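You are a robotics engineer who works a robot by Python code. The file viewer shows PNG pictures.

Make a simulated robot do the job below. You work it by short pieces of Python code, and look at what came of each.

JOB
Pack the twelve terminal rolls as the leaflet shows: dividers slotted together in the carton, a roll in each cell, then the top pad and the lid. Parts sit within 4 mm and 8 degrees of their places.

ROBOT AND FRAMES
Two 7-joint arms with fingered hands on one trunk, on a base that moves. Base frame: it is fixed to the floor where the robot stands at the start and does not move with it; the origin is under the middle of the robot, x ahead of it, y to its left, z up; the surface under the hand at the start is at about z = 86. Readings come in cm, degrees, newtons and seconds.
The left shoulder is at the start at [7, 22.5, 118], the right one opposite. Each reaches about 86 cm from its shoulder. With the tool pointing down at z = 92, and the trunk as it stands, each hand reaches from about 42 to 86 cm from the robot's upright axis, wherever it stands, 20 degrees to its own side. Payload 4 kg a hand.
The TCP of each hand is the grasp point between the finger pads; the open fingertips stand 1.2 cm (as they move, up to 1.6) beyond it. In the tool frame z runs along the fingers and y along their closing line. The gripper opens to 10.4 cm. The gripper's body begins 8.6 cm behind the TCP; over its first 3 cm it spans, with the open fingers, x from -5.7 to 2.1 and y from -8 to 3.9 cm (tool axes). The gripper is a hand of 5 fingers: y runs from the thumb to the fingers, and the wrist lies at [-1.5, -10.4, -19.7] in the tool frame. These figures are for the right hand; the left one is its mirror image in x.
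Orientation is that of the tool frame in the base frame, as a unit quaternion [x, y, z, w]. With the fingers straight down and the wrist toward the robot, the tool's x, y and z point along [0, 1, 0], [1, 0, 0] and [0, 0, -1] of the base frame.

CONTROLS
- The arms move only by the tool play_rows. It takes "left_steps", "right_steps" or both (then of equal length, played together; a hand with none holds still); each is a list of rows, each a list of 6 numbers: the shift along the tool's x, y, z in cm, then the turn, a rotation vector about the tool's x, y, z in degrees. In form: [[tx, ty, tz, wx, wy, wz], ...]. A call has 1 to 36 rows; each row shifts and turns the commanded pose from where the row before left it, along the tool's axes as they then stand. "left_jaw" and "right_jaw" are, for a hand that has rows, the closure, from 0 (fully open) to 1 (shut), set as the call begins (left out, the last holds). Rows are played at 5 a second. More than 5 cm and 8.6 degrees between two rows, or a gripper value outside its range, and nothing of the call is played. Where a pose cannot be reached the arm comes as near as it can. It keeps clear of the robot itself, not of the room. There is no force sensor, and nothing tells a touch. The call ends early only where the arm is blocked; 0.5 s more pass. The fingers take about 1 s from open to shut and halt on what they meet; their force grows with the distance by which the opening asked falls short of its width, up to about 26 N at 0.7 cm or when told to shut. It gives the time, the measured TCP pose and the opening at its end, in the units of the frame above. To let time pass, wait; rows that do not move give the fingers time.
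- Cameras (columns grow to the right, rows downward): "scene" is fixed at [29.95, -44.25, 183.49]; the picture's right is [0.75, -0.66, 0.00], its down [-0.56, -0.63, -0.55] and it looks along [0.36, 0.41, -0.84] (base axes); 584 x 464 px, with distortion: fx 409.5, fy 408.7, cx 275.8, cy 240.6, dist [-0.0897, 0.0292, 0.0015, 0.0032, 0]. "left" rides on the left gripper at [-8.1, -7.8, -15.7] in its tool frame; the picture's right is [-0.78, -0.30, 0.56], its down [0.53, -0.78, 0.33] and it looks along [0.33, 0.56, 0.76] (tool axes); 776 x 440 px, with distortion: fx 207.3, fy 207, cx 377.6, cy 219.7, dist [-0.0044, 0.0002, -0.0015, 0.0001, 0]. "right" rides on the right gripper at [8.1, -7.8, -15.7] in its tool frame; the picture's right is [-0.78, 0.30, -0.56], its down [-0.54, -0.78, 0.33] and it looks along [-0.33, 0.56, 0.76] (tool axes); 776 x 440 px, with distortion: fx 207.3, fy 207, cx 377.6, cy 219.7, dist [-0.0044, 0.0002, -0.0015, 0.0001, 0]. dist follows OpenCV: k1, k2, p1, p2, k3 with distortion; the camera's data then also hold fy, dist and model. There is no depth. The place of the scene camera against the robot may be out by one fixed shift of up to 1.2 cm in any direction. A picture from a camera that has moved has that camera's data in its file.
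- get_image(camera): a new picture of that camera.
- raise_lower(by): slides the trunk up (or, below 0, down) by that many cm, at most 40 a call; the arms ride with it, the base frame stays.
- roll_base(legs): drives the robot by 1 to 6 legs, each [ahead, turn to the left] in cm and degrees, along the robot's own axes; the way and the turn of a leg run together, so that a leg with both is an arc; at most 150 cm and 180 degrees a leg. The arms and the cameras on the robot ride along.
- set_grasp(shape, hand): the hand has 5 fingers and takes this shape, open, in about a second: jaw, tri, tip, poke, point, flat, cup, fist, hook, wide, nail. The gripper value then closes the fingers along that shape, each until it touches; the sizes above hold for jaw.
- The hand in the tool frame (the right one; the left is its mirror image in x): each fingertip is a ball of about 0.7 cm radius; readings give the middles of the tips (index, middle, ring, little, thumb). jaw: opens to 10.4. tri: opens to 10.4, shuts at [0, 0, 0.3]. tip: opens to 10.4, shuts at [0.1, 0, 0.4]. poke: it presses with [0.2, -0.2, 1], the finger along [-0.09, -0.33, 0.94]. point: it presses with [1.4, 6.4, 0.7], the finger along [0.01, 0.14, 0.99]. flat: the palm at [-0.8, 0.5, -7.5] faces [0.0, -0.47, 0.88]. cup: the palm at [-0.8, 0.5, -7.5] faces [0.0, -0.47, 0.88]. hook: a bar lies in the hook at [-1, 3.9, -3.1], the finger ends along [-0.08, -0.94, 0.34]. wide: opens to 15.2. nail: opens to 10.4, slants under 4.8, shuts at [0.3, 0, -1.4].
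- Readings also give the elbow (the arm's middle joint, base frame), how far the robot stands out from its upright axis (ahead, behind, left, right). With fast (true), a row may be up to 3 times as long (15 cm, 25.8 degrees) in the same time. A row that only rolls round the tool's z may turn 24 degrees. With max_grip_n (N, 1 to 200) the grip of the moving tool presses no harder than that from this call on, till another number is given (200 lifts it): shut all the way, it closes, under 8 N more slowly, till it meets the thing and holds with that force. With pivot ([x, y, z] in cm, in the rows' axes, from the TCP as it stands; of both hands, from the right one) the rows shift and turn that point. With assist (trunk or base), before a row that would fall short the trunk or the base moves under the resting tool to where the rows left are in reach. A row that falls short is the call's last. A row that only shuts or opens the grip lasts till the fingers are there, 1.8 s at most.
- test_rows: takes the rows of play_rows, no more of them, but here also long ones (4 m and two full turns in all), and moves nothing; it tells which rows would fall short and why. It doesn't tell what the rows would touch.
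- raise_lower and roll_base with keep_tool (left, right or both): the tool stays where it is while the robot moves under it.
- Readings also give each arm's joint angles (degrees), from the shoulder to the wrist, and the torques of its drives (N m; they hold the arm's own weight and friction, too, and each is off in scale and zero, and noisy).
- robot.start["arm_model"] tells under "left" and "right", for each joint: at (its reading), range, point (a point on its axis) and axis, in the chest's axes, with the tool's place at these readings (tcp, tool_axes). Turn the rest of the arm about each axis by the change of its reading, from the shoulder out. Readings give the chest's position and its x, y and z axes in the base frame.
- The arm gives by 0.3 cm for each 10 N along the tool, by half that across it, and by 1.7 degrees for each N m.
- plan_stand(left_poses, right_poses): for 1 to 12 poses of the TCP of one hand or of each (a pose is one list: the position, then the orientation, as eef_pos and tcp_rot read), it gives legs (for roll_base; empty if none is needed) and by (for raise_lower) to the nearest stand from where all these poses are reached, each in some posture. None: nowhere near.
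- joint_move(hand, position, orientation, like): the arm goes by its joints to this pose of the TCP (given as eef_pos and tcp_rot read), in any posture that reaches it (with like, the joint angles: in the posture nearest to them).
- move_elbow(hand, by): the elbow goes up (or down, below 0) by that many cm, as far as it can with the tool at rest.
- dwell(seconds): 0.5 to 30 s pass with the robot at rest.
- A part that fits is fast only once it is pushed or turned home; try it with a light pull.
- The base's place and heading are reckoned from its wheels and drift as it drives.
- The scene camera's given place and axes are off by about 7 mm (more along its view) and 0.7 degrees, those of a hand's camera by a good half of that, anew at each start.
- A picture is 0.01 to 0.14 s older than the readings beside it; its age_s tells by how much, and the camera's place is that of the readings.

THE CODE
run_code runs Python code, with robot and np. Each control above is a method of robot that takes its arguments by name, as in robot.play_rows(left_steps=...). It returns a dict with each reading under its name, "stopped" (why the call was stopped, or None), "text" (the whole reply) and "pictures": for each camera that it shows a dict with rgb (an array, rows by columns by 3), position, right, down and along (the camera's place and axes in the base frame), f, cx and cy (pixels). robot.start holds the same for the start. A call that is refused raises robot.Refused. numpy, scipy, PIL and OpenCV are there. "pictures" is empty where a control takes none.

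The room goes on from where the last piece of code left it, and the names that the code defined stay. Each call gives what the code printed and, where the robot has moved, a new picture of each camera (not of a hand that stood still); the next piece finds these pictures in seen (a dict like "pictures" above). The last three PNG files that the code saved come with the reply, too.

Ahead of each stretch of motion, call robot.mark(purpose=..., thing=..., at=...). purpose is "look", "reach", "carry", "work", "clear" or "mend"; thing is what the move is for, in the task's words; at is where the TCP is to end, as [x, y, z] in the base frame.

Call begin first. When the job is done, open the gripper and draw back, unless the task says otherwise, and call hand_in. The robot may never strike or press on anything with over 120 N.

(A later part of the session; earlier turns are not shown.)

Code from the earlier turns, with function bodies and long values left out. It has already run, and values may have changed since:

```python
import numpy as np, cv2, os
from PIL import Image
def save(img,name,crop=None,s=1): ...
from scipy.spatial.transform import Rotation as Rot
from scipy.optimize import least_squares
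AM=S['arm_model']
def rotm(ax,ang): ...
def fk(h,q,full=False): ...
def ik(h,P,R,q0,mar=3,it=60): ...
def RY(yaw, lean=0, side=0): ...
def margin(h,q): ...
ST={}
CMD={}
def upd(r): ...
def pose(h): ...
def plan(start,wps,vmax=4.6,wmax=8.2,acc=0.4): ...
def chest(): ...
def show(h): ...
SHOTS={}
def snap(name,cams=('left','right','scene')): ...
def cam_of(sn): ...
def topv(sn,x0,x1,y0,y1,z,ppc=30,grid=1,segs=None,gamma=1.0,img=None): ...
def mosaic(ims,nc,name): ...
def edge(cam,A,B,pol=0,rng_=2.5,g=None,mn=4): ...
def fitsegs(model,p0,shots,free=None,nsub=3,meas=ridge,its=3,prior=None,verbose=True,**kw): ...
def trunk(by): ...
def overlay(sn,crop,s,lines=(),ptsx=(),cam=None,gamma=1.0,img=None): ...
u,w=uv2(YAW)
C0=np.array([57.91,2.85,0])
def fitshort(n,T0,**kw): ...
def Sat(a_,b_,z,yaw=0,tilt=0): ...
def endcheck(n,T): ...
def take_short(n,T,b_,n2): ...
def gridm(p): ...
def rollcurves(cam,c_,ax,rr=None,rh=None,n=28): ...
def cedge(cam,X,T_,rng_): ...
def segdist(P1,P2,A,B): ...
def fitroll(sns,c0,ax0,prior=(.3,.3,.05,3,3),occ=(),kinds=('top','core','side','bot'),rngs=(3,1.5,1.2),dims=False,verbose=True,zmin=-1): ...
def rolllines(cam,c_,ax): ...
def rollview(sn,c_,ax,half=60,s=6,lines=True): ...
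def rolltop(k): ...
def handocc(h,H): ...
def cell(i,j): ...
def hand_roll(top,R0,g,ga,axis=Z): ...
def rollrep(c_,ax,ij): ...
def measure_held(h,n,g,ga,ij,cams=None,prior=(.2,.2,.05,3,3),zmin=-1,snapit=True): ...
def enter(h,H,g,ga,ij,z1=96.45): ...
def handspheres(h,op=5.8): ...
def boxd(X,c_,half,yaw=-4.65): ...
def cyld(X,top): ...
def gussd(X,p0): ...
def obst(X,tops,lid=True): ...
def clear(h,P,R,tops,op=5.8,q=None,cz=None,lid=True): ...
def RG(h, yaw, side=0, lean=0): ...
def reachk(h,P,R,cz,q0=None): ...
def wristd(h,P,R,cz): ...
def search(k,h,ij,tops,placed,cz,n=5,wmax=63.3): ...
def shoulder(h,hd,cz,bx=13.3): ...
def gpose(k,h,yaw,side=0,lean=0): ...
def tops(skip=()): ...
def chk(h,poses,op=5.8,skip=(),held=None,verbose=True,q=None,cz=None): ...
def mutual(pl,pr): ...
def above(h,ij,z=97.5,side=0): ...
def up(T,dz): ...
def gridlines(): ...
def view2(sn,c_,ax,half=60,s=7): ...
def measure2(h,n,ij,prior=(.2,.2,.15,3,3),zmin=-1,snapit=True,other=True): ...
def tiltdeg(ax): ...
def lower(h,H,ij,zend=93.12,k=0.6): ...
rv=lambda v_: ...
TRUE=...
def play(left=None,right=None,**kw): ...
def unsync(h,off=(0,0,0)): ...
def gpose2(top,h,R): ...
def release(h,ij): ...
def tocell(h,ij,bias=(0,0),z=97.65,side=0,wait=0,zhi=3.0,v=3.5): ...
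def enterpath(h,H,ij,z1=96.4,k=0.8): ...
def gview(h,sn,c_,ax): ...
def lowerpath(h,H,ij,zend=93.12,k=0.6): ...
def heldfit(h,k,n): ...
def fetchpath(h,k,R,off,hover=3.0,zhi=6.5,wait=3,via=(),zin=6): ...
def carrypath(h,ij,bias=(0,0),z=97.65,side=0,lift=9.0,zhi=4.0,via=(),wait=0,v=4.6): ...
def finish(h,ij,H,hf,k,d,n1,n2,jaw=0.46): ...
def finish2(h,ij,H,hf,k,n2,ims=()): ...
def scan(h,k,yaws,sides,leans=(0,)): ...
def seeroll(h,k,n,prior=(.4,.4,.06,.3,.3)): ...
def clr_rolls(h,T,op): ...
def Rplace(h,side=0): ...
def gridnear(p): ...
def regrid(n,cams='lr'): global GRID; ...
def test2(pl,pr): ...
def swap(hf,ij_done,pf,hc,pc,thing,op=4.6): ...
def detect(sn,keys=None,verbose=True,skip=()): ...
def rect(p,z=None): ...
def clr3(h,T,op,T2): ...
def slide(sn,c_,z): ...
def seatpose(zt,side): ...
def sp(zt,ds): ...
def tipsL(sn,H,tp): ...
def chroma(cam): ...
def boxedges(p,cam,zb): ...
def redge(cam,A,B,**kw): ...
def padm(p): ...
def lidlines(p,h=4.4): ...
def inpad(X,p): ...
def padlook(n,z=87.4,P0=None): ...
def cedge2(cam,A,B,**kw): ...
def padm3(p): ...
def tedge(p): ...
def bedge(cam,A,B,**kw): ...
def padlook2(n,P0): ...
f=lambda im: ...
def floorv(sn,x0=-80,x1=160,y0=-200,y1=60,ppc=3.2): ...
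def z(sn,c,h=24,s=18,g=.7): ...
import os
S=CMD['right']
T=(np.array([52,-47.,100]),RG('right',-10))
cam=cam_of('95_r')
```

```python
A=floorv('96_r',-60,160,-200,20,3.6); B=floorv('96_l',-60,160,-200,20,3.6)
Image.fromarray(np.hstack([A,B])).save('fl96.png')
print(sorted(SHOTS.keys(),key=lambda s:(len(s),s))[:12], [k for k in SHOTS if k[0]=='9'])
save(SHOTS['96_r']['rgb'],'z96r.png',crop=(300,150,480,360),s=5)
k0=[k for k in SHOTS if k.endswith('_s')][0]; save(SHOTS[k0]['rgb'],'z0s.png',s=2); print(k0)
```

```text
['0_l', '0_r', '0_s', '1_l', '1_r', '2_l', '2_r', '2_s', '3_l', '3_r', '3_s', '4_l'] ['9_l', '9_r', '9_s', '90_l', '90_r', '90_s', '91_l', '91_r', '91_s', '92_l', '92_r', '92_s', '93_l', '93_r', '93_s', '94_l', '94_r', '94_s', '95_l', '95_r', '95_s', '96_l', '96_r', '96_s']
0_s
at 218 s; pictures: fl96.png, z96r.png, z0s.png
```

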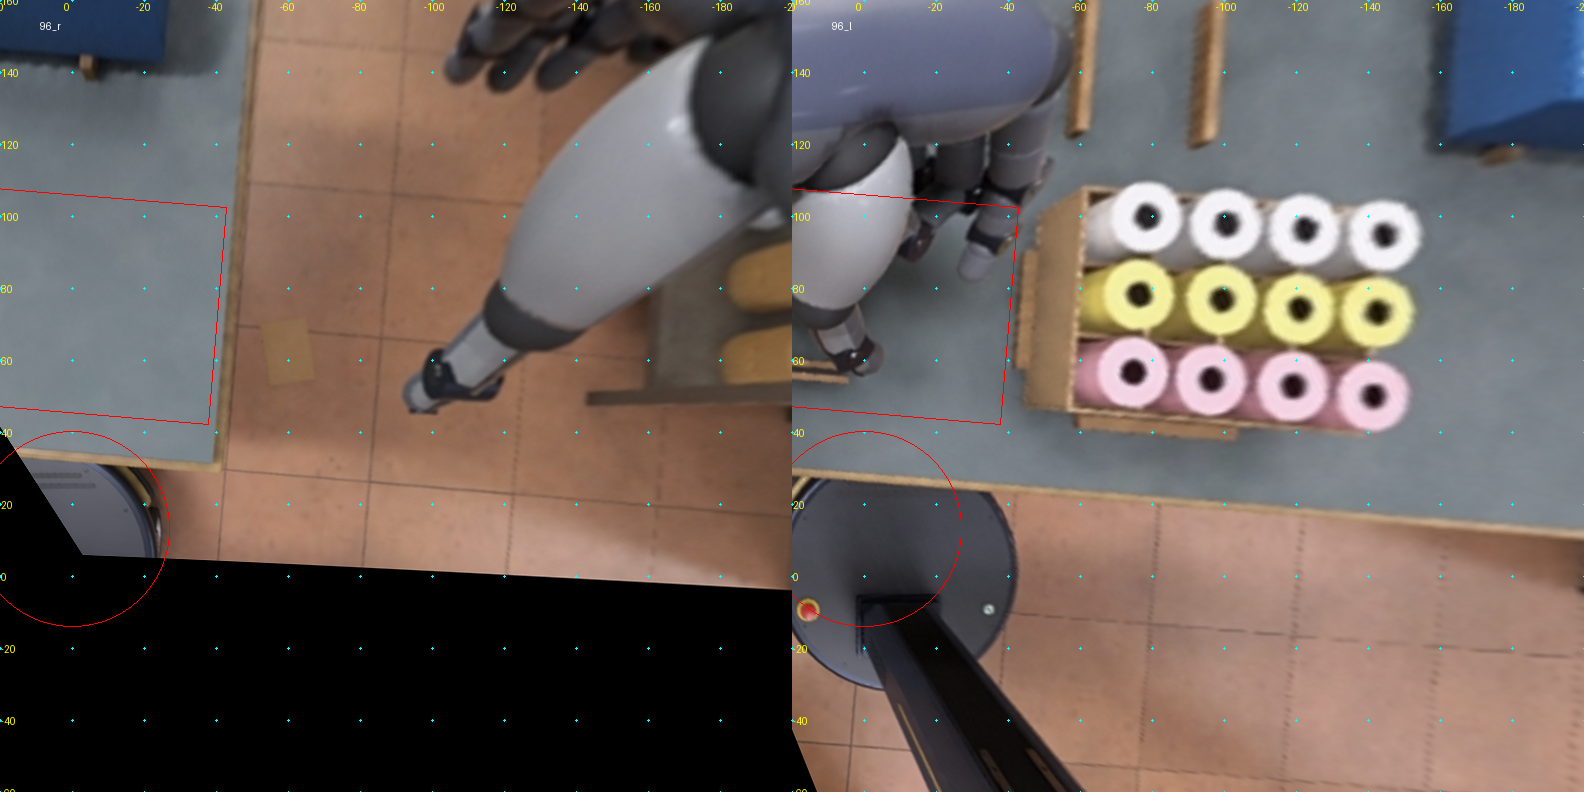

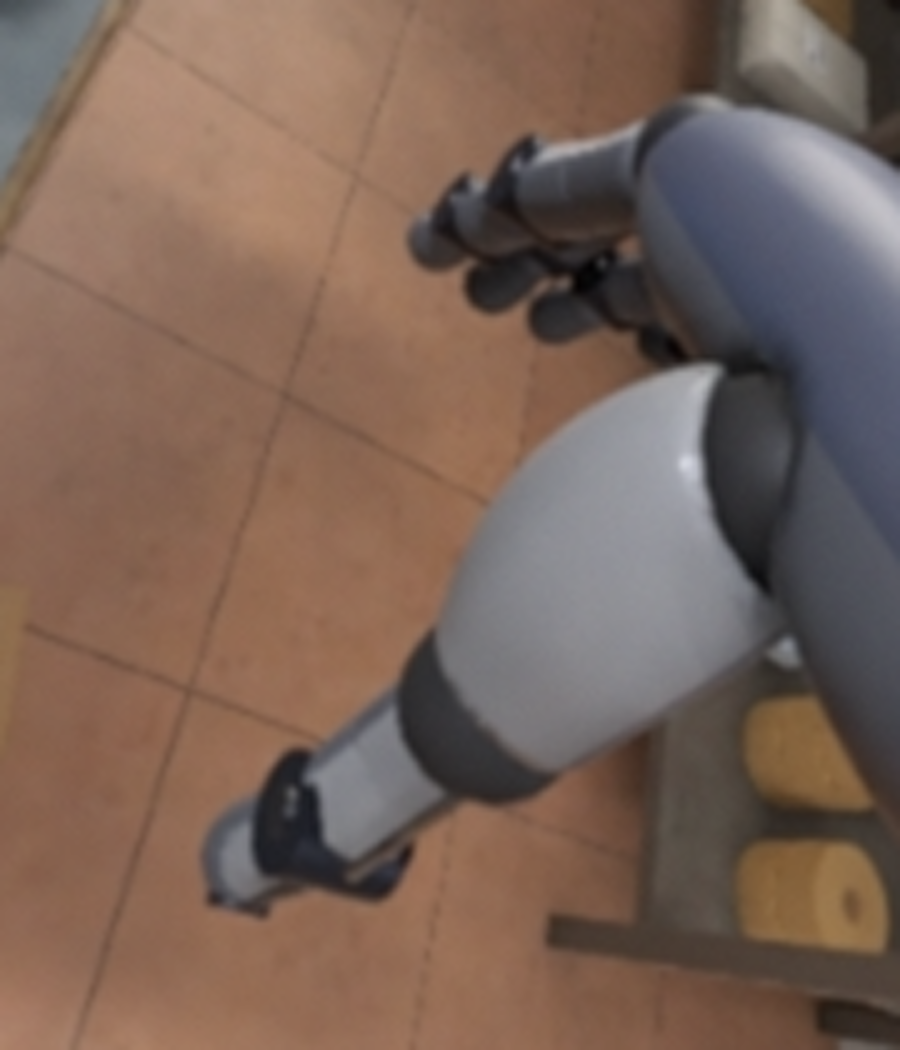

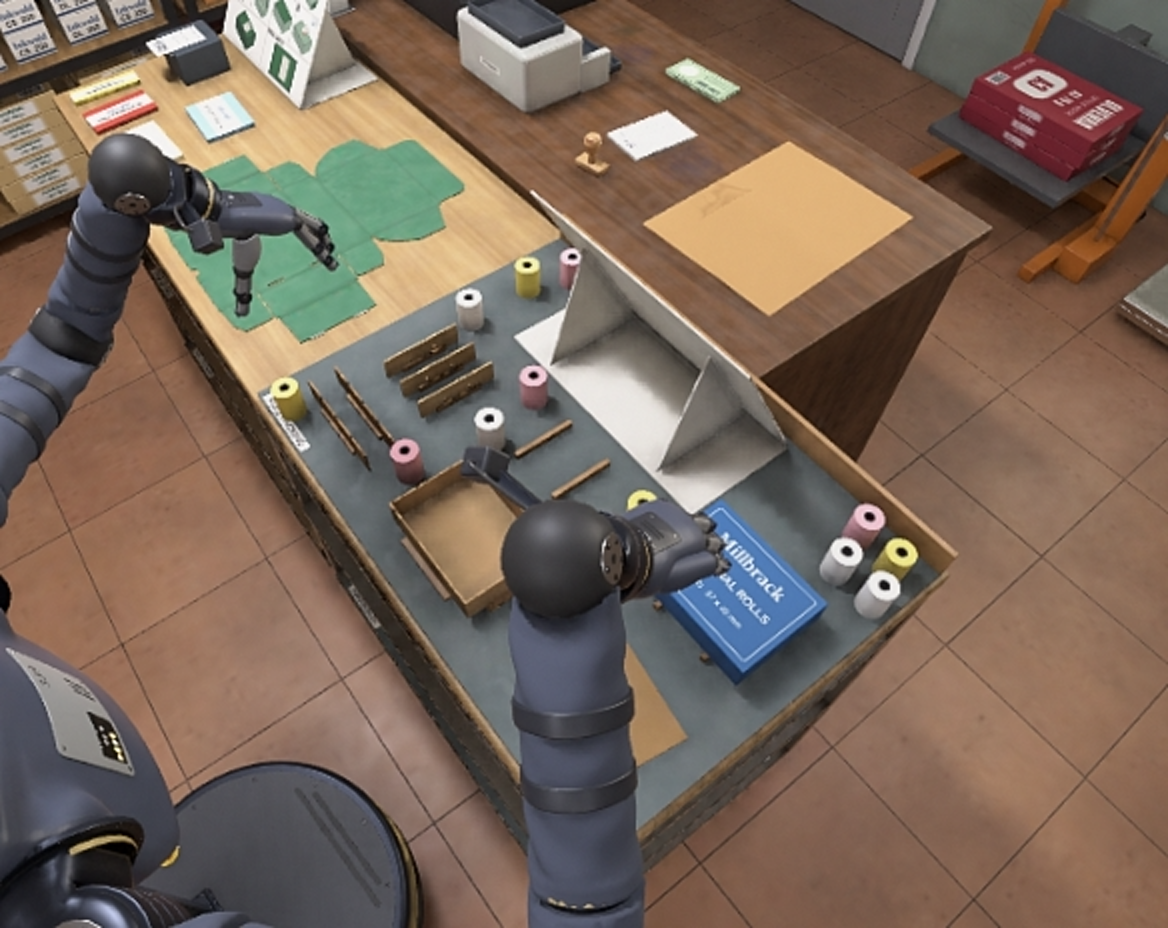

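```python
def pairpose(C,yaw,L=17.5,ins=1.6,lean=10,dz=0.0):
    # C: centre, yaw: heading of the short axis; returns left, right tool poses, thumbs outside
    V=np.array([-np.sin(np.radians(yaw)),np.cos(np.radians(yaw)),0.]); C=np.array(C,float)+[0,0,dz]
    return (C+V*(L/2-ins),RY(yaw-90,lean)),(C-V*(L/2-ins),RY(yaw+90,lean))
rng=np.random.default_rng(0)
def allik(h,P,R,n=60):
    rg=np.array(AM[h]['range']); out=[]
    for i in range(n):
        q,e=ik(h,P,R,rng.uniform(rg[:,0],rg[:,1]),mar=2,it=80)
        if e<0.1: out.append((margin(h,q),q,fk(h,q,True)[2][3]))
    out.sort(key=lambda t:-t[0]); return out
for d_ in (42,48):
  for be in (0,20,35):
    pl,pr=pairpose([d_,0,-50],be)
    for h,T in (('left',pl),('right',pr)):
        o=allik(h,*T,n=40); print(d_,be,h,len(o))
        seen_=[]
        for m,q_,el in o:
            if all(abs(q_-s_).max()>70 for s_ in seen_): seen_.append(q_); print('    ',round(m),q_.round(),el.round())
            if len(seen_)>3: break
```

```text
42 0 left 13
     56 [ 23.  33. -51.  88.  83. -55. -68.] [ 19.  39. -26.]
     55 [ 50.  40. -92.  88. -71.  31. 109.] [ 27.  42. -17.]
     17 [   6.   -6.    4.   88. -140.   95.   90.] [ 12.  19. -32.]
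     3 [  81.   26. -144.   88. -147.  -18. -148.] [37. 36. -6.]
42 0 right 19
     56 [ 29.  36. -60.  88. -92.  49. 113.] [ 21. -41. -24.]
     34 [  8.  11. -16.  88.  59. -81. -78.] [ 13. -28. -32.]
     14 [  76.   31. -133.   88.    1.   16.   57.] [ 35. -38.  -8.]
     5 [  79.   28. -140.   88. -159.  -17. -139.] [ 36. -37.  -7.]
42 20 left 22
     43 [ 27.  44. -70. 101.  62. -29. -27.] [ 19.  44. -22.]
     25 [  65.   41. -122.  101.   -5.   -8.   65.] [ 30.  43. -12.]
     22 [  23.   42.  -64.  101. -118.   32.  150.] [ 18.  43. -23.]
     15 [ -6.  -8.   3. 101.  38. -82. -76.] [  5.  18. -33.]
42 20 right 12
     48 [ 38.  27. -62.  71. -83.  67.  91.] [ 26. -36. -23.]
     38 [ 30.  22. -44.  71.  83. -77. -89.] [ 24. -33. -26.]
     8 [  79.   20. -139.   71.   -1.   39.   53.] [ 38. -33.  -8.]
     3 [  21.  -17.   20.   71. -161.  111.   65.] [ 20. -13. -29.]
42 35 left 18
     36 [ -2.  30. -38. 108.  37. -42. -20.] [  8.  38. -29.]
     36 [  51.   44. -108.  108.   -6.  -26.   66.] [ 26.  44. -16.]
     19 [ -15.    0.   -8.  108. -145.   63.  125.] [  0.  22. -32.]
     6 [  75.   31. -141.  108.  150.   34.  -68.] [34. 38. -9.]
42 35 right 13
     44 [ 58.  21. -95.  56. -55.  66.  71.] [ 34. -32. -17.]
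     35 [  60.   21.  -99.   56.  129.  -65. -110.] [ 34. -32. -16.]
     5 [  29.  -10.    6.   56. -152.  110.   61.] [ 25. -17. -27.]
48 0 left 18
     56 [ 46.  33. -78.  74. -72.  44. 103.] [ 28.  39. -20.]
     54 [ 38.  31. -65.  74.  97. -51. -75.] [ 26.  38. -22.]
     11 [ 18. -12.  15.  74.  30. -97. -98.] [ 19.  16. -30.]
     6 [  80.   23. -141.   74.   17.   27.   50.] [37. 34. -7.]
48 0 right 23
     57 [ 49.  34. -84.  74. -67.  41. 102.] [ 29. -39. -19.]
     55 [ 40.  32. -67.  74.  99. -49. -75.] [ 26. -38. -22.]
     18 [  17.   -5.    5.   74. -140.   93.   89.] [ 18. -20. -31.]
     13 [  77.   25. -134.   74.    5.   26.   59.] [ 36. -35.  -8.]
48 20 left 18
     52 [ 17.  29. -42.  90.  66. -48. -48.] [ 17.  37. -28.]
     33 [   6.   10.  -15.   90. -129.   68.  118.] [ 12.  28. -32.]
     23 [  70.   35. -124.   90.    2.    0.   64.] [ 33.  40. -11.]
     6 [  70.   35. -123.   90.  158.   -0.  -92.] [ 33.  40. -11.]
48 20 right 22
     44 [ 52.  21. -78.  52. -66.  65.  80.] [ 32. -33. -19.]
     44 [ 51.  21. -75.  52. 112. -66. -99.] [ 32. -33. -20.]
     16 [  32.   -4.    1.   52.   41.  -99. -107.] [ 26. -20. -27.]
     4 [  77.  -19.  143.   52.  -90.  -77. -152.] [ 37. -13.  -9.]
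48 35 left 27
     45 [ 27.  39. -68.  99.  39. -29.   3.] [ 20.  42. -24.]
     21 [  -4.    4.  -11.   99. -143.   62.  129.] [  7.  24. -33.]
     18 [  71.   34. -129.   99.  -22.  -21.  100.] [ 33.  40. -10.]
     6 [  71.   34. -129.   99.  158.   21.  -79.] [ 33.  39. -10.]
48 35 right 19
     22 [  49.    1.  -33.   24. -110.   91.   61.] [ 33. -22. -20.]
     22 [  57.    6.  -80.   24.  116.  -82. -120.] [ 35. -24. -18.]
     19 [  48.   -4.   -7.   24.   43.  -96. -122.] [ 33. -20. -21.]
     8 [ 66. -15. 124.  24.  94.  88.  37.] [ 36. -15. -14.]
at 218 s; pictures: none, as the robot has not moved
```

```python
def drive_sim(p0,legs,n=30):
    x,y,th=p0; out=[(x,y,th)]
    for s_,t_ in legs:
        for i in range(n):
            th+=t_/n/2; x+=s_/n*np.cos(np.radians(th)); y+=s_/n*np.sin(np.radians(th)); th+=t_/n/2; out.append((x,y,th))
    return np.array(out)
PADF=np.array([62.3,-59.9,0.25,98.5,12.92,17.5])
def tabd(X):  # horizontal distance to the table
    Q=np.array([[ (np.array([x[0],x[1],0])-np.array([C0[0],C0[1],0]))@u,(np.array([x[0],x[1],0])-np.array([C0[0],C0[1],0]))@w] for x in X])
    return np.hypot(np.maximum(0,np.maximum(-12.3-Q[:,0],Q[:,0]-48)),np.maximum(0,-42-Q[:,1]))
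print(u,w,C0)
p0=ST['robot x, y, heading']
def goal_err(x,goal):
    e_=drive_sim(p0,[[-10,86],[x[0],0],[x[1],x[2]]])[-1]; return np.r_[e_[:2]-goal,(x[2]-78)*.05]
goal=np.array([41.0,-100.0])
sol=least_squares(goal_err,[-45,-62,75],args=(goal,)); x=sol.x
legs=[[-10,86],[round(x[0],1),0],[round(x[1],1),round(x[2],1)]]; legs.append([0,round(70-drive_sim(p0,legs)[-1][2],1)])
tr_=drive_sim(p0,legs); print(legs,tr_[-1])
cs=np.array(rect(PADF))[:,:2]
print('table',tabd(tr_).min()-27,'pad',min(np.linalg.norm(tr_[:,:2]-c_,axis=1).min() for c_ in cs)-27,'bench leg',np.linalg.norm(tr_[:,:2]-[49,-143],axis=1).min()-27)
# arms during the drive
def body_pts():
    o,Rc=chest(); out=[]
    for h in ('left','right'):
        P,R=pose(h); s_=handspheres(h,11 if h=='right' else 4.4); X=P+s_[:,:3]@R.T
        Ps=fk(h,np.array(ST[h+'_joint angles']),True)[2]@Rc.T+o
        Xa=np.vstack([np.linspace(Ps[5],Ps[3],8),np.linspace(Ps[3],Ps[1],6)])
        out.append(np.c_[np.vstack([X,Xa]),np.r_[s_[:,3],np.full(14,5.5)]])
    return np.vstack(out)
BP=body_pts(); T_=tops(); best={}
for (x_,y_,t_) in tr_:
    Rz=rotm([0,0,1],np.radians(t_-p0[2])); X=(BP[:,:3]-[p0[0],p0[1],0])@Rz.T+[x_,y_,0]
    for k,d_ in obst(X,T_).items(): k=k if k[0]!='(' and k[0]!='c' else 'rolls'; best[k]=min(best.get(k,99),(d_-BP[:,3]).min())
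    best['ymin@x>40']=min(best.get('ymin@x>40',99),np.where(X[:,0]>40,X[:,1]-BP[:,3],99).min()); best['xmin']=min(best.get('xmin',99),(X[:,0]-BP[:,3]).min())
print(best)
A=floorv('0_l',-120,60,-120,120,3.2); B=floorv('96_l',-120,60,-120,120,3.2); Image.fromarray(np.hstack([A,B])).save('fl96b.png')
```

```text
[ 1.   -0.08  0.  ] [0.08 1.   0.  ] [57.95  2.89  0.  ]
[[-10, 86], [np.float64(-40.1), 0], [np.float64(-70.8), np.float64(78.0)], [0, np.float64(-93.9)]] [  41.   -100.01   70.  ]
table 5.178984954637201 pad 8.168174081200803 bench leg 16.723941549353306
Traceback (most recent call last):
  File "code147", line 33, in <module>
    for k,d_ in obst(X,T_).items(): k=k if k[0]!='(' and k[0]!='c' else 'rolls'; best[k]=min(best.get(k,99),(d_-BP[:,3]).min())
                ~~~~^^^^^^
  File "code66", line 24, in obst
    'rail':boxd(X,np.array([104.7,-1,89.8]),np.array([.8,42,2.7])),'carton':boxd(X,cart(0,0,89.3),np.array([6.97,9.24,2.12]))}
           ~~~~^^^^^^^^^^^^^^^^^^^^^^^^^^^^^^^^^^^^^^^^^^^^^^^^^^^
  File "code66", line 16, in boxd
    q=abs((X-c_)@Rz(yaw))-half; return np.linalg.norm(np.maximum(q,0),axis=1)+np.minimum(q.max(1),0)
                 ~~^^^^^
TypeError: 'numpy.ndarray' object is not callable
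at 218 s; pictures: none, as the robot has not moved
```

```python
Rz=lambda a_: rotm([0,0,1],np.radians(a_))
def drive_clear(tr_,BP,p0):
    T_=tops(); best={}
    for (x_,y_,t_) in tr_:
        X=(BP[:,:3]-[p0[0],p0[1],0])@Rz(t_-p0[2]).T+[x_,y_,0]
        for k,d_ in obst(X,T_).items():
            k=k if k in('table','panel','gusset','rail','carton','lid') else 'rolls'; best[k]=min(best.get(k,99),round((d_-BP[:,3]).min(),1))
        best['ymin@x>40']=min(best.get('ymin@x>40',99),np.where(X[:,0]>40,X[:,1]-BP[:,3],99).min()); best['xmin']=min(best.get('xmin',99),(X[:,0]-BP[:,3]).min())
    return best
print(drive_clear(tr_,BP,p0))
A=floorv('0_l',-120,60,-120,120,3.2); B=floorv('96_l',-120,60,-120,120,3.2); Image.fromarray(np.hstack([A,B])).save('fl96b.png')
save(SHOTS['0_l']['rgb'],'z0l.png',s=1.5);save(SHOTS['0_r']['rgb'],'z0r.png',s=1.5)
```

```text
{'table': np.float64(11.2), 'panel': np.float64(13.1), 'gusset': np.float64(12.4), 'rail': np.float64(17.6), 'carton': np.float64(7.6), 'lid': np.float64(6.3), 'rolls': np.float64(5.9), 'ymin@x>40': np.float64(-124.60865403921723), 'xmin': np.float64(-56.85103038350396)}
at 218 s; pictures: fl96b.png, z0l.png, z0r.png
```

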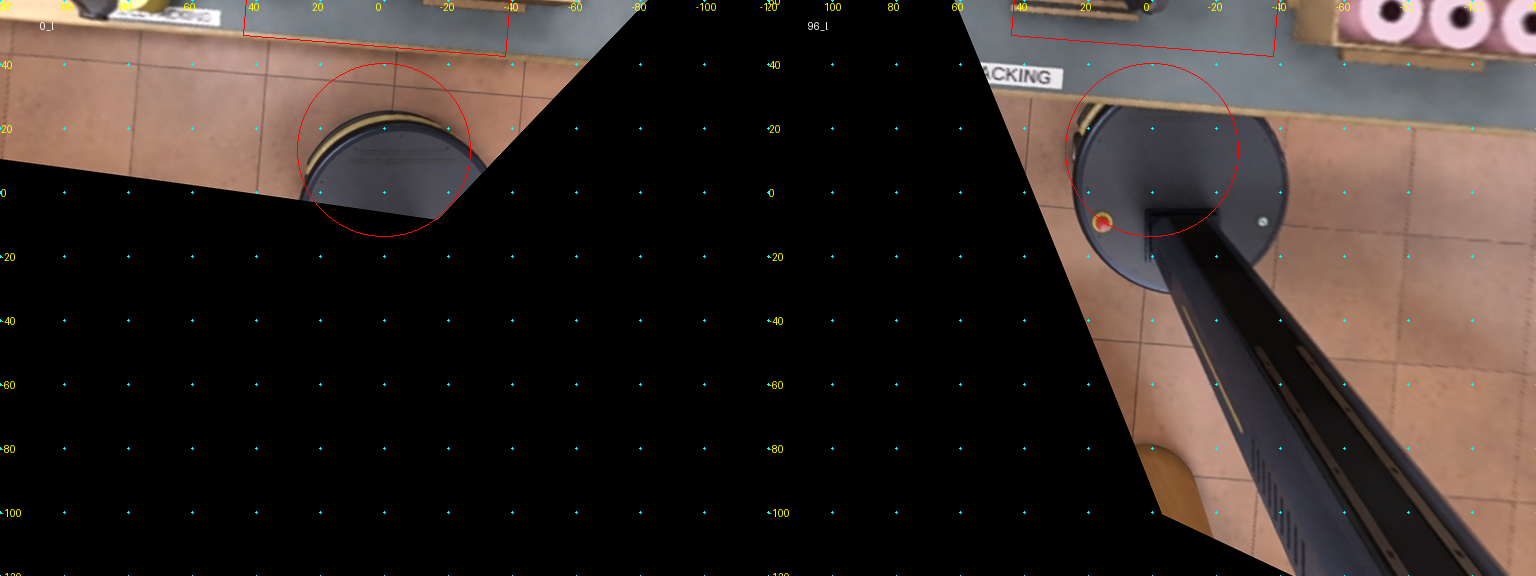

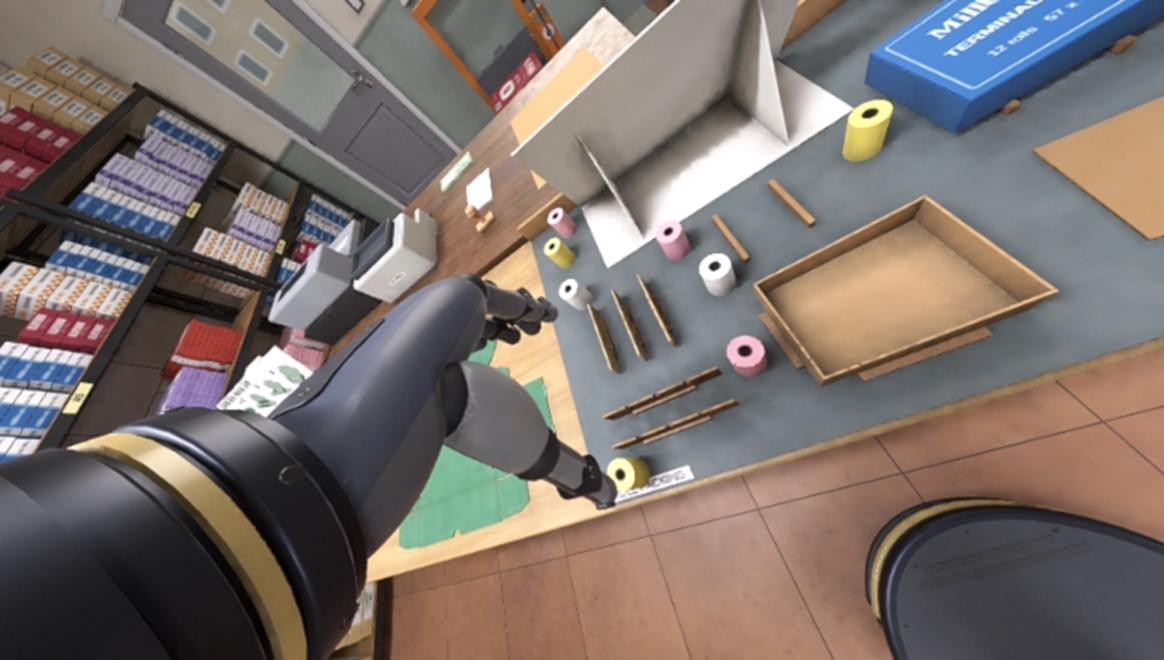

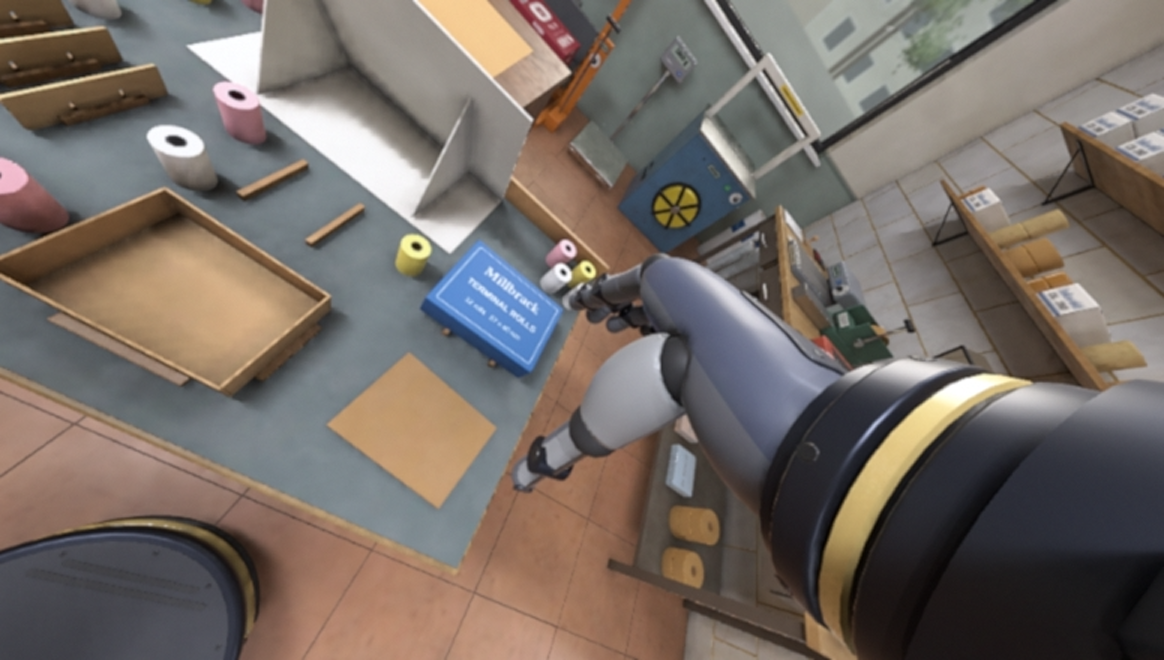

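```python
robot.mark(purpose='mend',thing='top pad',at=[62.3,-59.9,1.0])
legs=[[-10.0,86.0],[-40.0,0.0],[-70.8,78.0],[0.0,-94.0]]
r=upd(robot.roll_base(legs=legs)); print(r['text'][:1500])
snap('97')
```

```text
t: 231.7
left_eef_pos: [30.11, -49.55, 99.36]
left_tcp_rot: [0.551, 0.778, -0.172, 0.246]
left_gripper_width: 4.36
left_shape: tip
left_fingertips: [[-0.02, 2.89, 0.5], [0.94, -0.35, -4.84], [2.5, -0.65, -5.57], [3.66, -0.87, -6.18], [0.0, -3.15, 0.31]]
left_joint angles: [117.1, 69.9, -128.1, 100.5, -32.8, 58.8, 148.0]
left_joint torques: [10.48, -4.43, 6.74, -0.47, 0.74, -0.12, -0.05]
left_elbow: [-4.7, -63.16, 121.92]
right_eef_pos: [95.69, -78.99, 100.07]
right_tcp_rot: [0.264, 0.965, -0.002, -0.002]
right_gripper_width: 10.99
right_shape: wide
right_fingertips: [[0.6, 6.17, 0.1], [-1.15, 6.21, 0.21], [-2.75, 6.25, -0.04], [-4.32, 5.92, -1.95], [0.0, -6.32, -0.06]]
right_joint angles: [51.0, 112.4, -55.7, 126.2, -101.6, 48.3, -142.7]
right_joint torques: [2.61, 6.57, 6.48, -1.73, -0.38, -0.57, -0.06]
right_elbow: [88.17, -119.12, 124.74]
trunk travel left (down, up): [-66.5, 27.5]
robot x, y, heading: [38.26, -99.47, 69.7]
stands out: [53.0, 27.0, 60.2, 60.5]
chest position: [38.16, -99.66, 117.08]
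chest axes: [[0.3504, 0.9366, 0.0], [-0.9366, 0.3504, -0.0002], [-0.0002, 0.0001, 1.0]]
cut short: leg 3
at 232 s; pictures: scene, right, left
```

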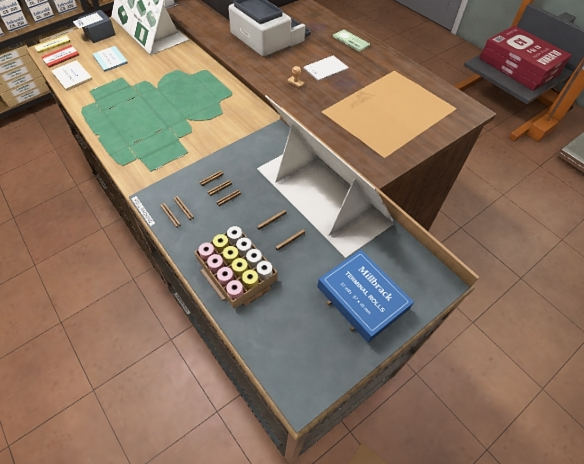

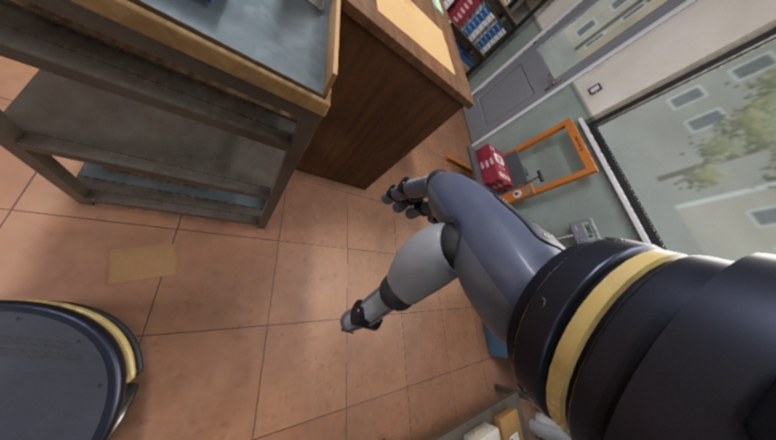

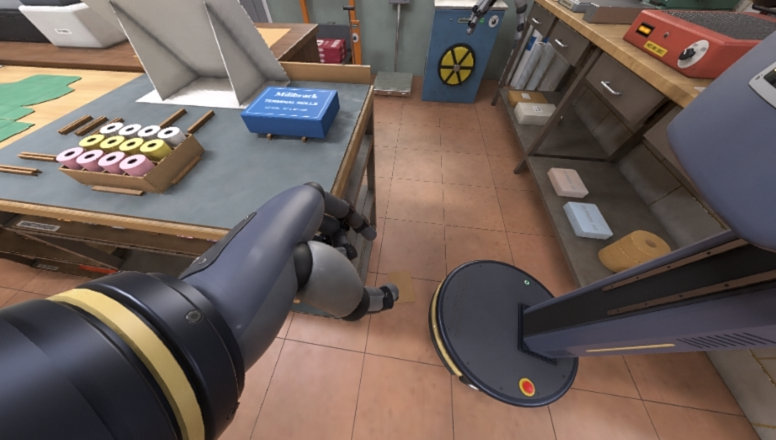

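```python
print(r['stopped']); print(r['text'][1300:]); print([k for k in r.keys()]); print(r.get('cut short'))
A=topv('97_r',35,110,-90,-25,0,ppc=9,grid=5); B=topv('97_l',35,110,-90,-25,0,ppc=9,grid=5); Image.fromarray(np.hstack([A,B])).save('fl97.png')
```

```text
None

['stopped', 'text', 't', 'left_eef_pos', 'left_tcp_rot', 'left_gripper_width', 'left_shape', 'left_fingertips', 'left_joint angles', 'left_joint torques', 'left_elbow', 'right_eef_pos', 'right_tcp_rot', 'right_gripper_width', 'right_shape', 'right_fingertips', 'right_joint angles', 'right_joint torques', 'right_elbow', 'trunk travel left (down, up)', 'robot x, y, heading', 'stands out', 'chest position', 'chest axes', 'cut short', 'pictures']
leg 3
at 232 s; pictures: fl97.png
```

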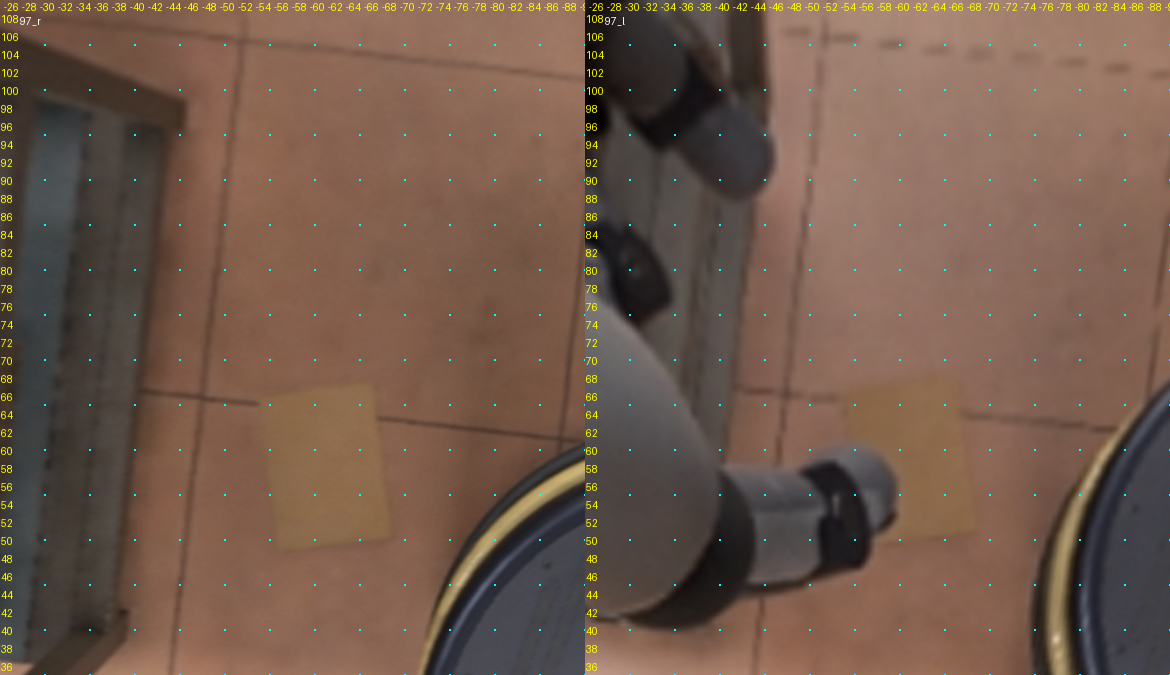

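```python
def yel(cam):
    a_=cv2.GaussianBlur(cam['rgb'].astype(np.float32),(0,0),0.6); return 255*(a_[...,1]-a_[...,2])/(a_.sum(2)/3+10)-255*0.5*(a_[...,0]-a_[...,1])/(a_.sum(2)/3+10)
YC={}
def yedge(cam,A,B,**kw):
    k=id(cam['rgb'])
    if k not in YC: YC[k]=yel(cam)
    return edge(cam,A,B,g=YC[k],mn=3,**kw)
PADF=fitsegs(padm,[58.3,-61.2,0.2,97,12.92,17.5],['97_r'],free=[0,1,3],nsub=3,meas=yedge,rng_=3)
def basegap(h,T,base,op=3):
    s_=handspheres(h,op); X=T[0]+s_[:,:3]@T[1].T; dr=np.hypot(X[:,0]-base[0],X[:,1]-base[1])-27; dz_=X[:,2]-22
    return (np.hypot(np.maximum(dr,0),np.maximum(dz_,0))+np.minimum(np.maximum(dr,dz_),0)-s_[:,3]).min()
def ikat(h,T,base,cz,q0):
    Rc=Rz(base[2]); return ik(h,Rc.T@(T[0]-[base[0],base[1],cz]),Rc.T@T[1],q0,mar=2,it=100)
pl,pr=pairpose([PADF[0],PADF[1],0],PADF[3])
b0=[38.2,-99.6,69.6]
for lg in ([0,0],[-4,15],[-6,20],[-8,20],[-6,27]):
    bs=drive_sim(b0,[lg])[-1]
    ql,el=ikat('left',pl,bs,51.5,[50,40,-92,88,-71,31,109]); qr,er=ikat('right',pr,bs,51.5,[29,36,-60,88,-92,49,113])
    print(lg,bs.round(1),'gap',round(basegap('left',pl,bs),1),round(basegap('right',pr,bs),1),ql.round(),round(el,2),qr.round(),round(er,2))
    Ps=fk('left',ql,True)[2]; print('     left elbow,wrist',Ps[3].round(),Ps[5].round())
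```

```text
p [ 58.09 -61.21   0.2   96.75  12.92  17.5 ] sd [0.03 0.06 0.44] n 12 med|r| 0.25
[0, 0] [ 38.2 -99.6  69.6] gap -1.7 16.6 [  20.   33.  -63.   99. -140.   33.  170.] 0.0 [ 41.  26. -62.  59. -79.  76.  76.] 0.0
     left elbow,wrist [ 17.  39. -27.] [ 35.  14. -34.]
[-4, 15] [  37.3 -103.5   84.6] gap 2.3 20.4 [  52.   17. -100.   80. -117.   19.  170.] 0.01 [ 34.  41. -55.  64. -73.  72.  75.] 0.0
     left elbow,wrist [ 32.  30. -20.] [ 41.   4. -34.]
[-6, 20] [  37.1 -105.5   89.6] gap 4.3 22.1 [  57.    9. -107.   71.  -94.   16.  152.] 0.0 [ 32.  45. -53.  63. -70.  71.  74.] 0.0
     left elbow,wrist [ 34.  26. -18.] [ 43.   0. -34.]
[-8, 20] [  36.8 -107.4   89.6] gap 6.2 24.0 [  56.    7. -103.   66.  -86.   19.  141.] 0.0 [ 35.  42. -53.  56. -70.  73.  72.] 0.0
     left elbow,wrist [ 34.  25. -19.] [ 45.  -0. -34.]
[-6, 27] [  37.5 -105.5   96.6] gap 4.2 22.0 [  55.    1. -104.   64.  -85.   22.  137.] 0.01 [ 23.  54. -48.  69. -64.  66.  73.] 0.0
     left elbow,wrist [ 34.  21. -19.] [ 43.  -5. -34.]
at 232 s; pictures: none, as the robot has not moved
```

```python
bs=drive_sim(b0,[[-6,20]])[-1]
def tablegap(X):   # table as a solid block, in the present reckoned frame
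    d1=-( (X[:,1]+41.0)+(X[:,0]-50)*0.105 ); d0=39.0-X[:,0]; d2=X[:,2]-87.2
    Q=np.c_[d0,d1,d2]; return np.linalg.norm(np.maximum(Q,0),axis=1)+np.minimum(Q.max(1),0)
def armpts(h,q,base,cz,op=5):
    P,R,Ps,_=fk(h,q,True); s_=handspheres(h,op); X=P+s_[:,:3]@R.T
    Xa=np.vstack([np.linspace(Ps[5],Ps[3],8),np.linspace(Ps[3],Ps[1],6)])
    return np.vstack([X,Xa])@Rz(base[2]).T+[base[0],base[1],cz],np.r_[s_[:,3],np.full(14,5.0)],Rz(base[2])@P+[base[0],base[1],cz]
pl2,pr2=pairpose([PADF[0],PADF[1]-2,117.1-51+14],PADF[3],L=17.5+8)
for h,T,seeds in (('right',pr2,([32,45,-53,63,-70,71,74],[32,45,-53,63,110,-71,-106],[80,30,-130,80,-160,-20,-140])),('left',pl2,([57,9,-107,71,-94,16,152],[50,20,-80,80,-70,30,110],[70,25,-120,80,0,10,60]))):
    q0=np.array(ST[h+'_joint angles'])
    for sd_ in seeds:
        q1,e1=ikat(h,T,bs,117.1,sd_); g=[];dev=[];Pp=[]
        for t in np.linspace(0,1,31):
            X,r_,P=armpts(h,q0+(q1-q0)*t,bs,117.1); g.append((tablegap(X)-r_).min()); Pp.append(P)
        Pp=np.array(Pp); dv=Pp[-1]-Pp[0]; dv/=np.linalg.norm(dv); dev=np.linalg.norm(np.cross(Pp-Pp[0],dv),axis=1).max()
        print(h,q1.round(),round(e1,2),'table gap',round(min(g),1),'dev',round(dev,1),'zmin',Pp[:,2].min().round(1),Pp[0].round(),Pp[-1].round())
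```

```text
right [ 34.  63. -47.  85. -63.  77.  87.] 0.0 table gap 9.4 dev 8.0 zmin 80.1 [ 84. -66. 100.] [ 69. -62.  80.]
right [ 34.  63. -47.  85. 117. -77. -93.] 0.0 table gap 0.6 dev 24.7 zmin 79.0 [ 84. -66. 100.] [ 69. -62.  80.]
right [  84.   53. -145.   65. -162.  -71. -145.] 8.59 table gap 3.0 dev 12.3 zmin 77.1 [ 84. -66. 100.] [ 69. -59.  77.]
left [  52.   24.  -80.  103. -118.   45.  170.] 0.0 table gap 15.3 dev 7.7 zmin 79.6 [ 12. -61.  99.] [ 47. -65.  80.]
left [  52.   24.  -80.  103. -118.   45.  170.] 0.0 table gap 15.3 dev 7.7 zmin 79.6 [ 12. -61.  99.] [ 47. -65.  80.]
left [  94.   11. -132.  103.   13.   -7.   78.] 0.0 table gap 13.6 dev 6.4 zmin 80.1 [ 12. -61.  99.] [ 47. -65.  80.]
at 232 s; pictures: none, as the robot has not moved
```

```python
h='left';T=pl2;q0=np.array(ST[h+'_joint angles'])
for sd_ in ([52,24,-80,103,62,-45,-10],[35,20,-55,103,55,-60,-20],[25,5,-30,103,50,-70,-30]):
    q1,e1=ikat(h,T,bs,117.1,sd_); g=[];Pp=[]
    for t in np.linspace(0,1,31):
        X,r_,P=armpts(h,q0+(q1-q0)*t,bs,117.1); g.append((tablegap(X)-r_).min()); Pp.append(P)
    Pp=np.array(Pp); dv=Pp[-1]-Pp[0]; dv/=np.linalg.norm(dv); dev=np.linalg.norm(np.cross(Pp-Pp[0],dv),axis=1).max()
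    q2,e2=ikat(h,pl,bs,51.5,q1); X,r_,P=armpts(h,q2,bs,51.5)
    dr=np.hypot(X[:,0]-bs[0],X[:,1]-bs[1])-27; dz_=X[:,2]-22; gb=(np.hypot(np.maximum(dr,0),np.maximum(dz_,0))-r_).min()
    print(h,q1.round(),round(e1,2),'elbow',fk(h,q1,True)[2][3].round(),'table gap',round(min(g),1),'dev',round(dev,1),'zmin',Pp[:,2].min().round(1),'-> floor',q2.round(),fk(h,q2,True)[2][3].round(),'base gap',round(gb,1))
```

```text
left [ 52.  23. -80. 103.  62. -45. -10.] 0.0 elbow [ 32.  34. -19.] table gap 8.4 dev 16.5 zmin 80.1 -> floor [ 45.  10. -87.  71.  74. -29. -34.] [ 30.  26. -23.] base gap 4.3
left [ 34.  17. -59. 103.  56. -61. -22.] 0.0 elbow [ 26.  31. -26.] table gap 7.1 dev 18.8 zmin 80.1 -> floor [ 31.   6. -63.  71.  61. -43. -44.] [ 25.  24. -28.] base gap 2.5
left [ 21.   6. -41. 103.  47. -75. -34.] 0.0 elbow [ 20.  25. -30.] table gap 7.0 dev 21.4 zmin 80.1 -> floor [ 21.  -1. -44.  71.  50. -54. -54.] [ 20.  20. -30.] base gap -3.5
at 232 s; pictures: none, as the robot has not moved
```

```python
robot.mark(purpose='mend',thing='top pad',at=[58.1,-61.2,1.0])
r=upd(robot.roll_base(legs=[[-6.0,20.0]])); print(r['stopped'],r.get('cut short'),ST['robot x, y, heading'],ST['chest position'])
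def resync():
    for h in ('left','right'): CMD[h]=pose(h); TRUE[h]=pose(h)
def jmove(h,T,like):
    r=upd(robot.joint_move(hand=h,position=[float(v) for v in T[0]],orientation=[float(v) for v in Rot.from_matrix(T[1]).as_quat()],like=[float(v) for v in like]))
    print(h,r['stopped'],r['t'],ST[h+'_joint angles'],ST['chest position']); CMD[h]=T; TRUE[h]=T; show(h); return r
resync()
jmove('right',pr2,[34,63,-47,85,-63,77,87])
jmove('left',pl2,[47,22,-74,103,60,-49,-13])
print(ST['trunk travel left (down, up)'])
trunk(-40); snap('98')
```

```text
None None [36.96, -105.38, 89.1] [37.08, -105.41, 116.95]
right None 238.9 [35.9, 62.6, -48.9, 84.7, -63.0, 76.7, 87.2] [37.08, -105.53, 116.8]
right t 238.9 P [ 69.2  -61.96  80.1 ] dP [ 0.03 -0.06  0.  ] dR [-0.02  0.32 -0.24] w 10.99 q [35.9, 62.6, -48.9, 84.7, -63.0, 76.7, 87.2] cz 116.8
left None 242.6 [46.7, 23.2, -73.9, 103.5, 60.3, -48.8, -12.7] [37.0, -105.46, 117.09]
left t 242.6 P [ 47.02 -64.38  80.16] dP [-0.    0.14  0.06] dR [-0.17 -0.17 -0.09] w 4.36 q [46.7, 23.2, -73.9, 103.5, 60.3, -48.8, -12.7] cz 117.09
[-66.5, 27.5]
left t 248.1 P [ 47.1  -64.44  40.05] dP [ 0.08  0.08 -0.05] dR [-0.17 -0.17 -0.09] w 4.36 q [46.3, 23.0, -73.2, 103.4, 60.2, -49.3, -12.9] cz 76.93
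right t 248.1 P [ 69.21 -61.82  40.14] dP [0.04 0.08 0.04] dR [ 0.09  0.09 -0.08] w 10.99 q [35.1, 62.1, -47.5, 84.7, -63.9, 77.3, 87.5] cz 76.93
at 248 s; pictures: scene, right, left
```

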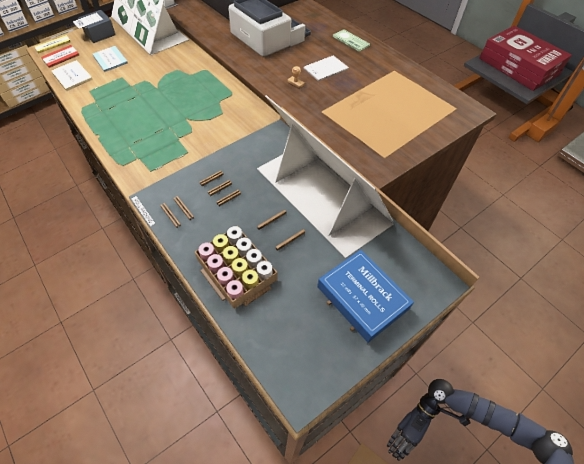

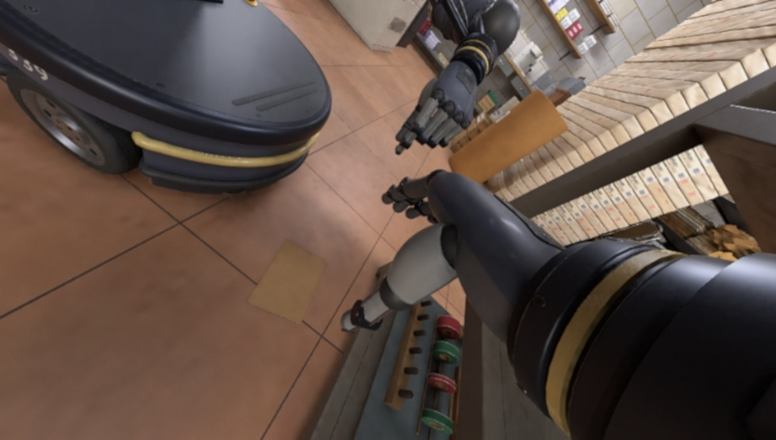

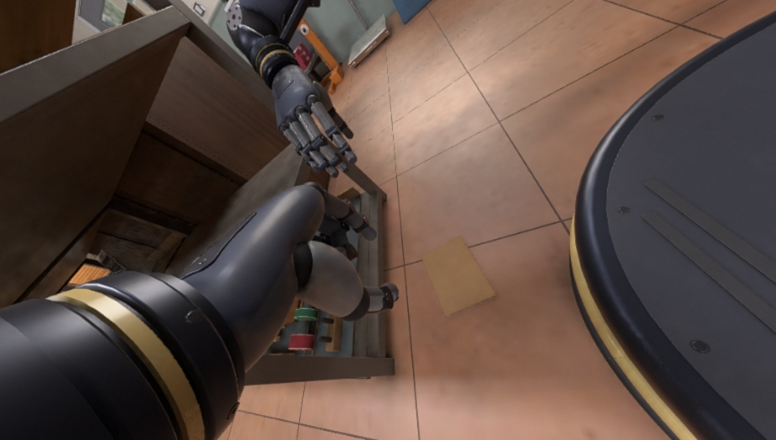

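```python
PADF=fitsegs(padm,PADF,['98_r','98_l'],free=[0,1,3],nsub=3,meas=yedge,rng_=6)
for sn in ('98_r','98_l'): fitsegs(padm,PADF,[sn],free=[0,1,3],nsub=3,meas=yedge,rng_=4)
robot.mark(purpose='mend',thing='top pad',at=[float(PADF[0]),float(PADF[1]),1.0])
for h in ('left','right'):
    r=upd(robot.set_grasp(shape='nail',hand=h)); print(h,ST[h+'_gripper_width'],ST[h+'_fingertips'])
trunk(-25.5); snap('99')
PADF=fitsegs(padm,PADF,['99_r','99_l'],free=[0,1,3],nsub=4,meas=yedge,rng_=6)
for sn in ('99_r','99_l'): fitsegs(padm,PADF,[sn],free=[0,1,3],nsub=4,meas=yedge,rng_=4)
```

```text
p [ 58.87 -61.38   0.2   96.65  12.92  17.5 ] sd [0.03 0.03 0.26] n 24 med|r| 0.69
p [ 58.85 -61.57   0.2   96.4   12.92  17.5 ] sd [0.03 0.04 0.35] n 12 med|r| 0.3
p [ 59.08 -61.26   0.2   96.11  12.92  17.5 ] sd [0.03 0.04 0.33] n 12 med|r| 0.26
left 9.92 [[-0.02, 5.77, 0.16], [0.94, -0.35, -4.84], [2.5, -0.65, -5.57], [3.66, -0.87, -6.18], [-0.03, -5.89, 0.16]]
right 9.73 [[0.0, 5.92, 0.11], [-0.95, -0.3, -4.41], [-2.63, -0.64, -4.97], [-3.63, -0.8, -5.68], [0.03, -5.86, 0.22]]
left t 253.9 P [ 47.14 -64.6   14.74] dP [ 0.12 -0.08  0.14] dR [-0.01 -0.32  0.08] w 9.83 q [46.1, 23.0, -73.2, 103.3, 60.2, -49.2, -13.2] cz 51.58
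right t 253.9 P [ 69.19 -61.9   14.58] dP [ 0.02 -0.   -0.02] dR [ 0.09  0.09 -0.08] w 9.74 q [35.0, 62.0, -47.7, 84.5, -63.9, 77.1, 87.2] cz 51.58
p [ 58.68 -61.3    0.2   96.62  12.92  17.5 ] sd [0.02 0.02 0.15] n 32 med|r| 0.74
p [ 58.69 -61.45   0.2   96.53  12.92  17.5 ] sd [0.02 0.02 0.17] n 16 med|r| 0.56
p [ 59.06 -61.26   0.2   96.55  12.92  17.5 ] sd [0.02 0.02 0.19] n 16 med|r| 0.34
at 256 s; pictures: scene, right, left
```

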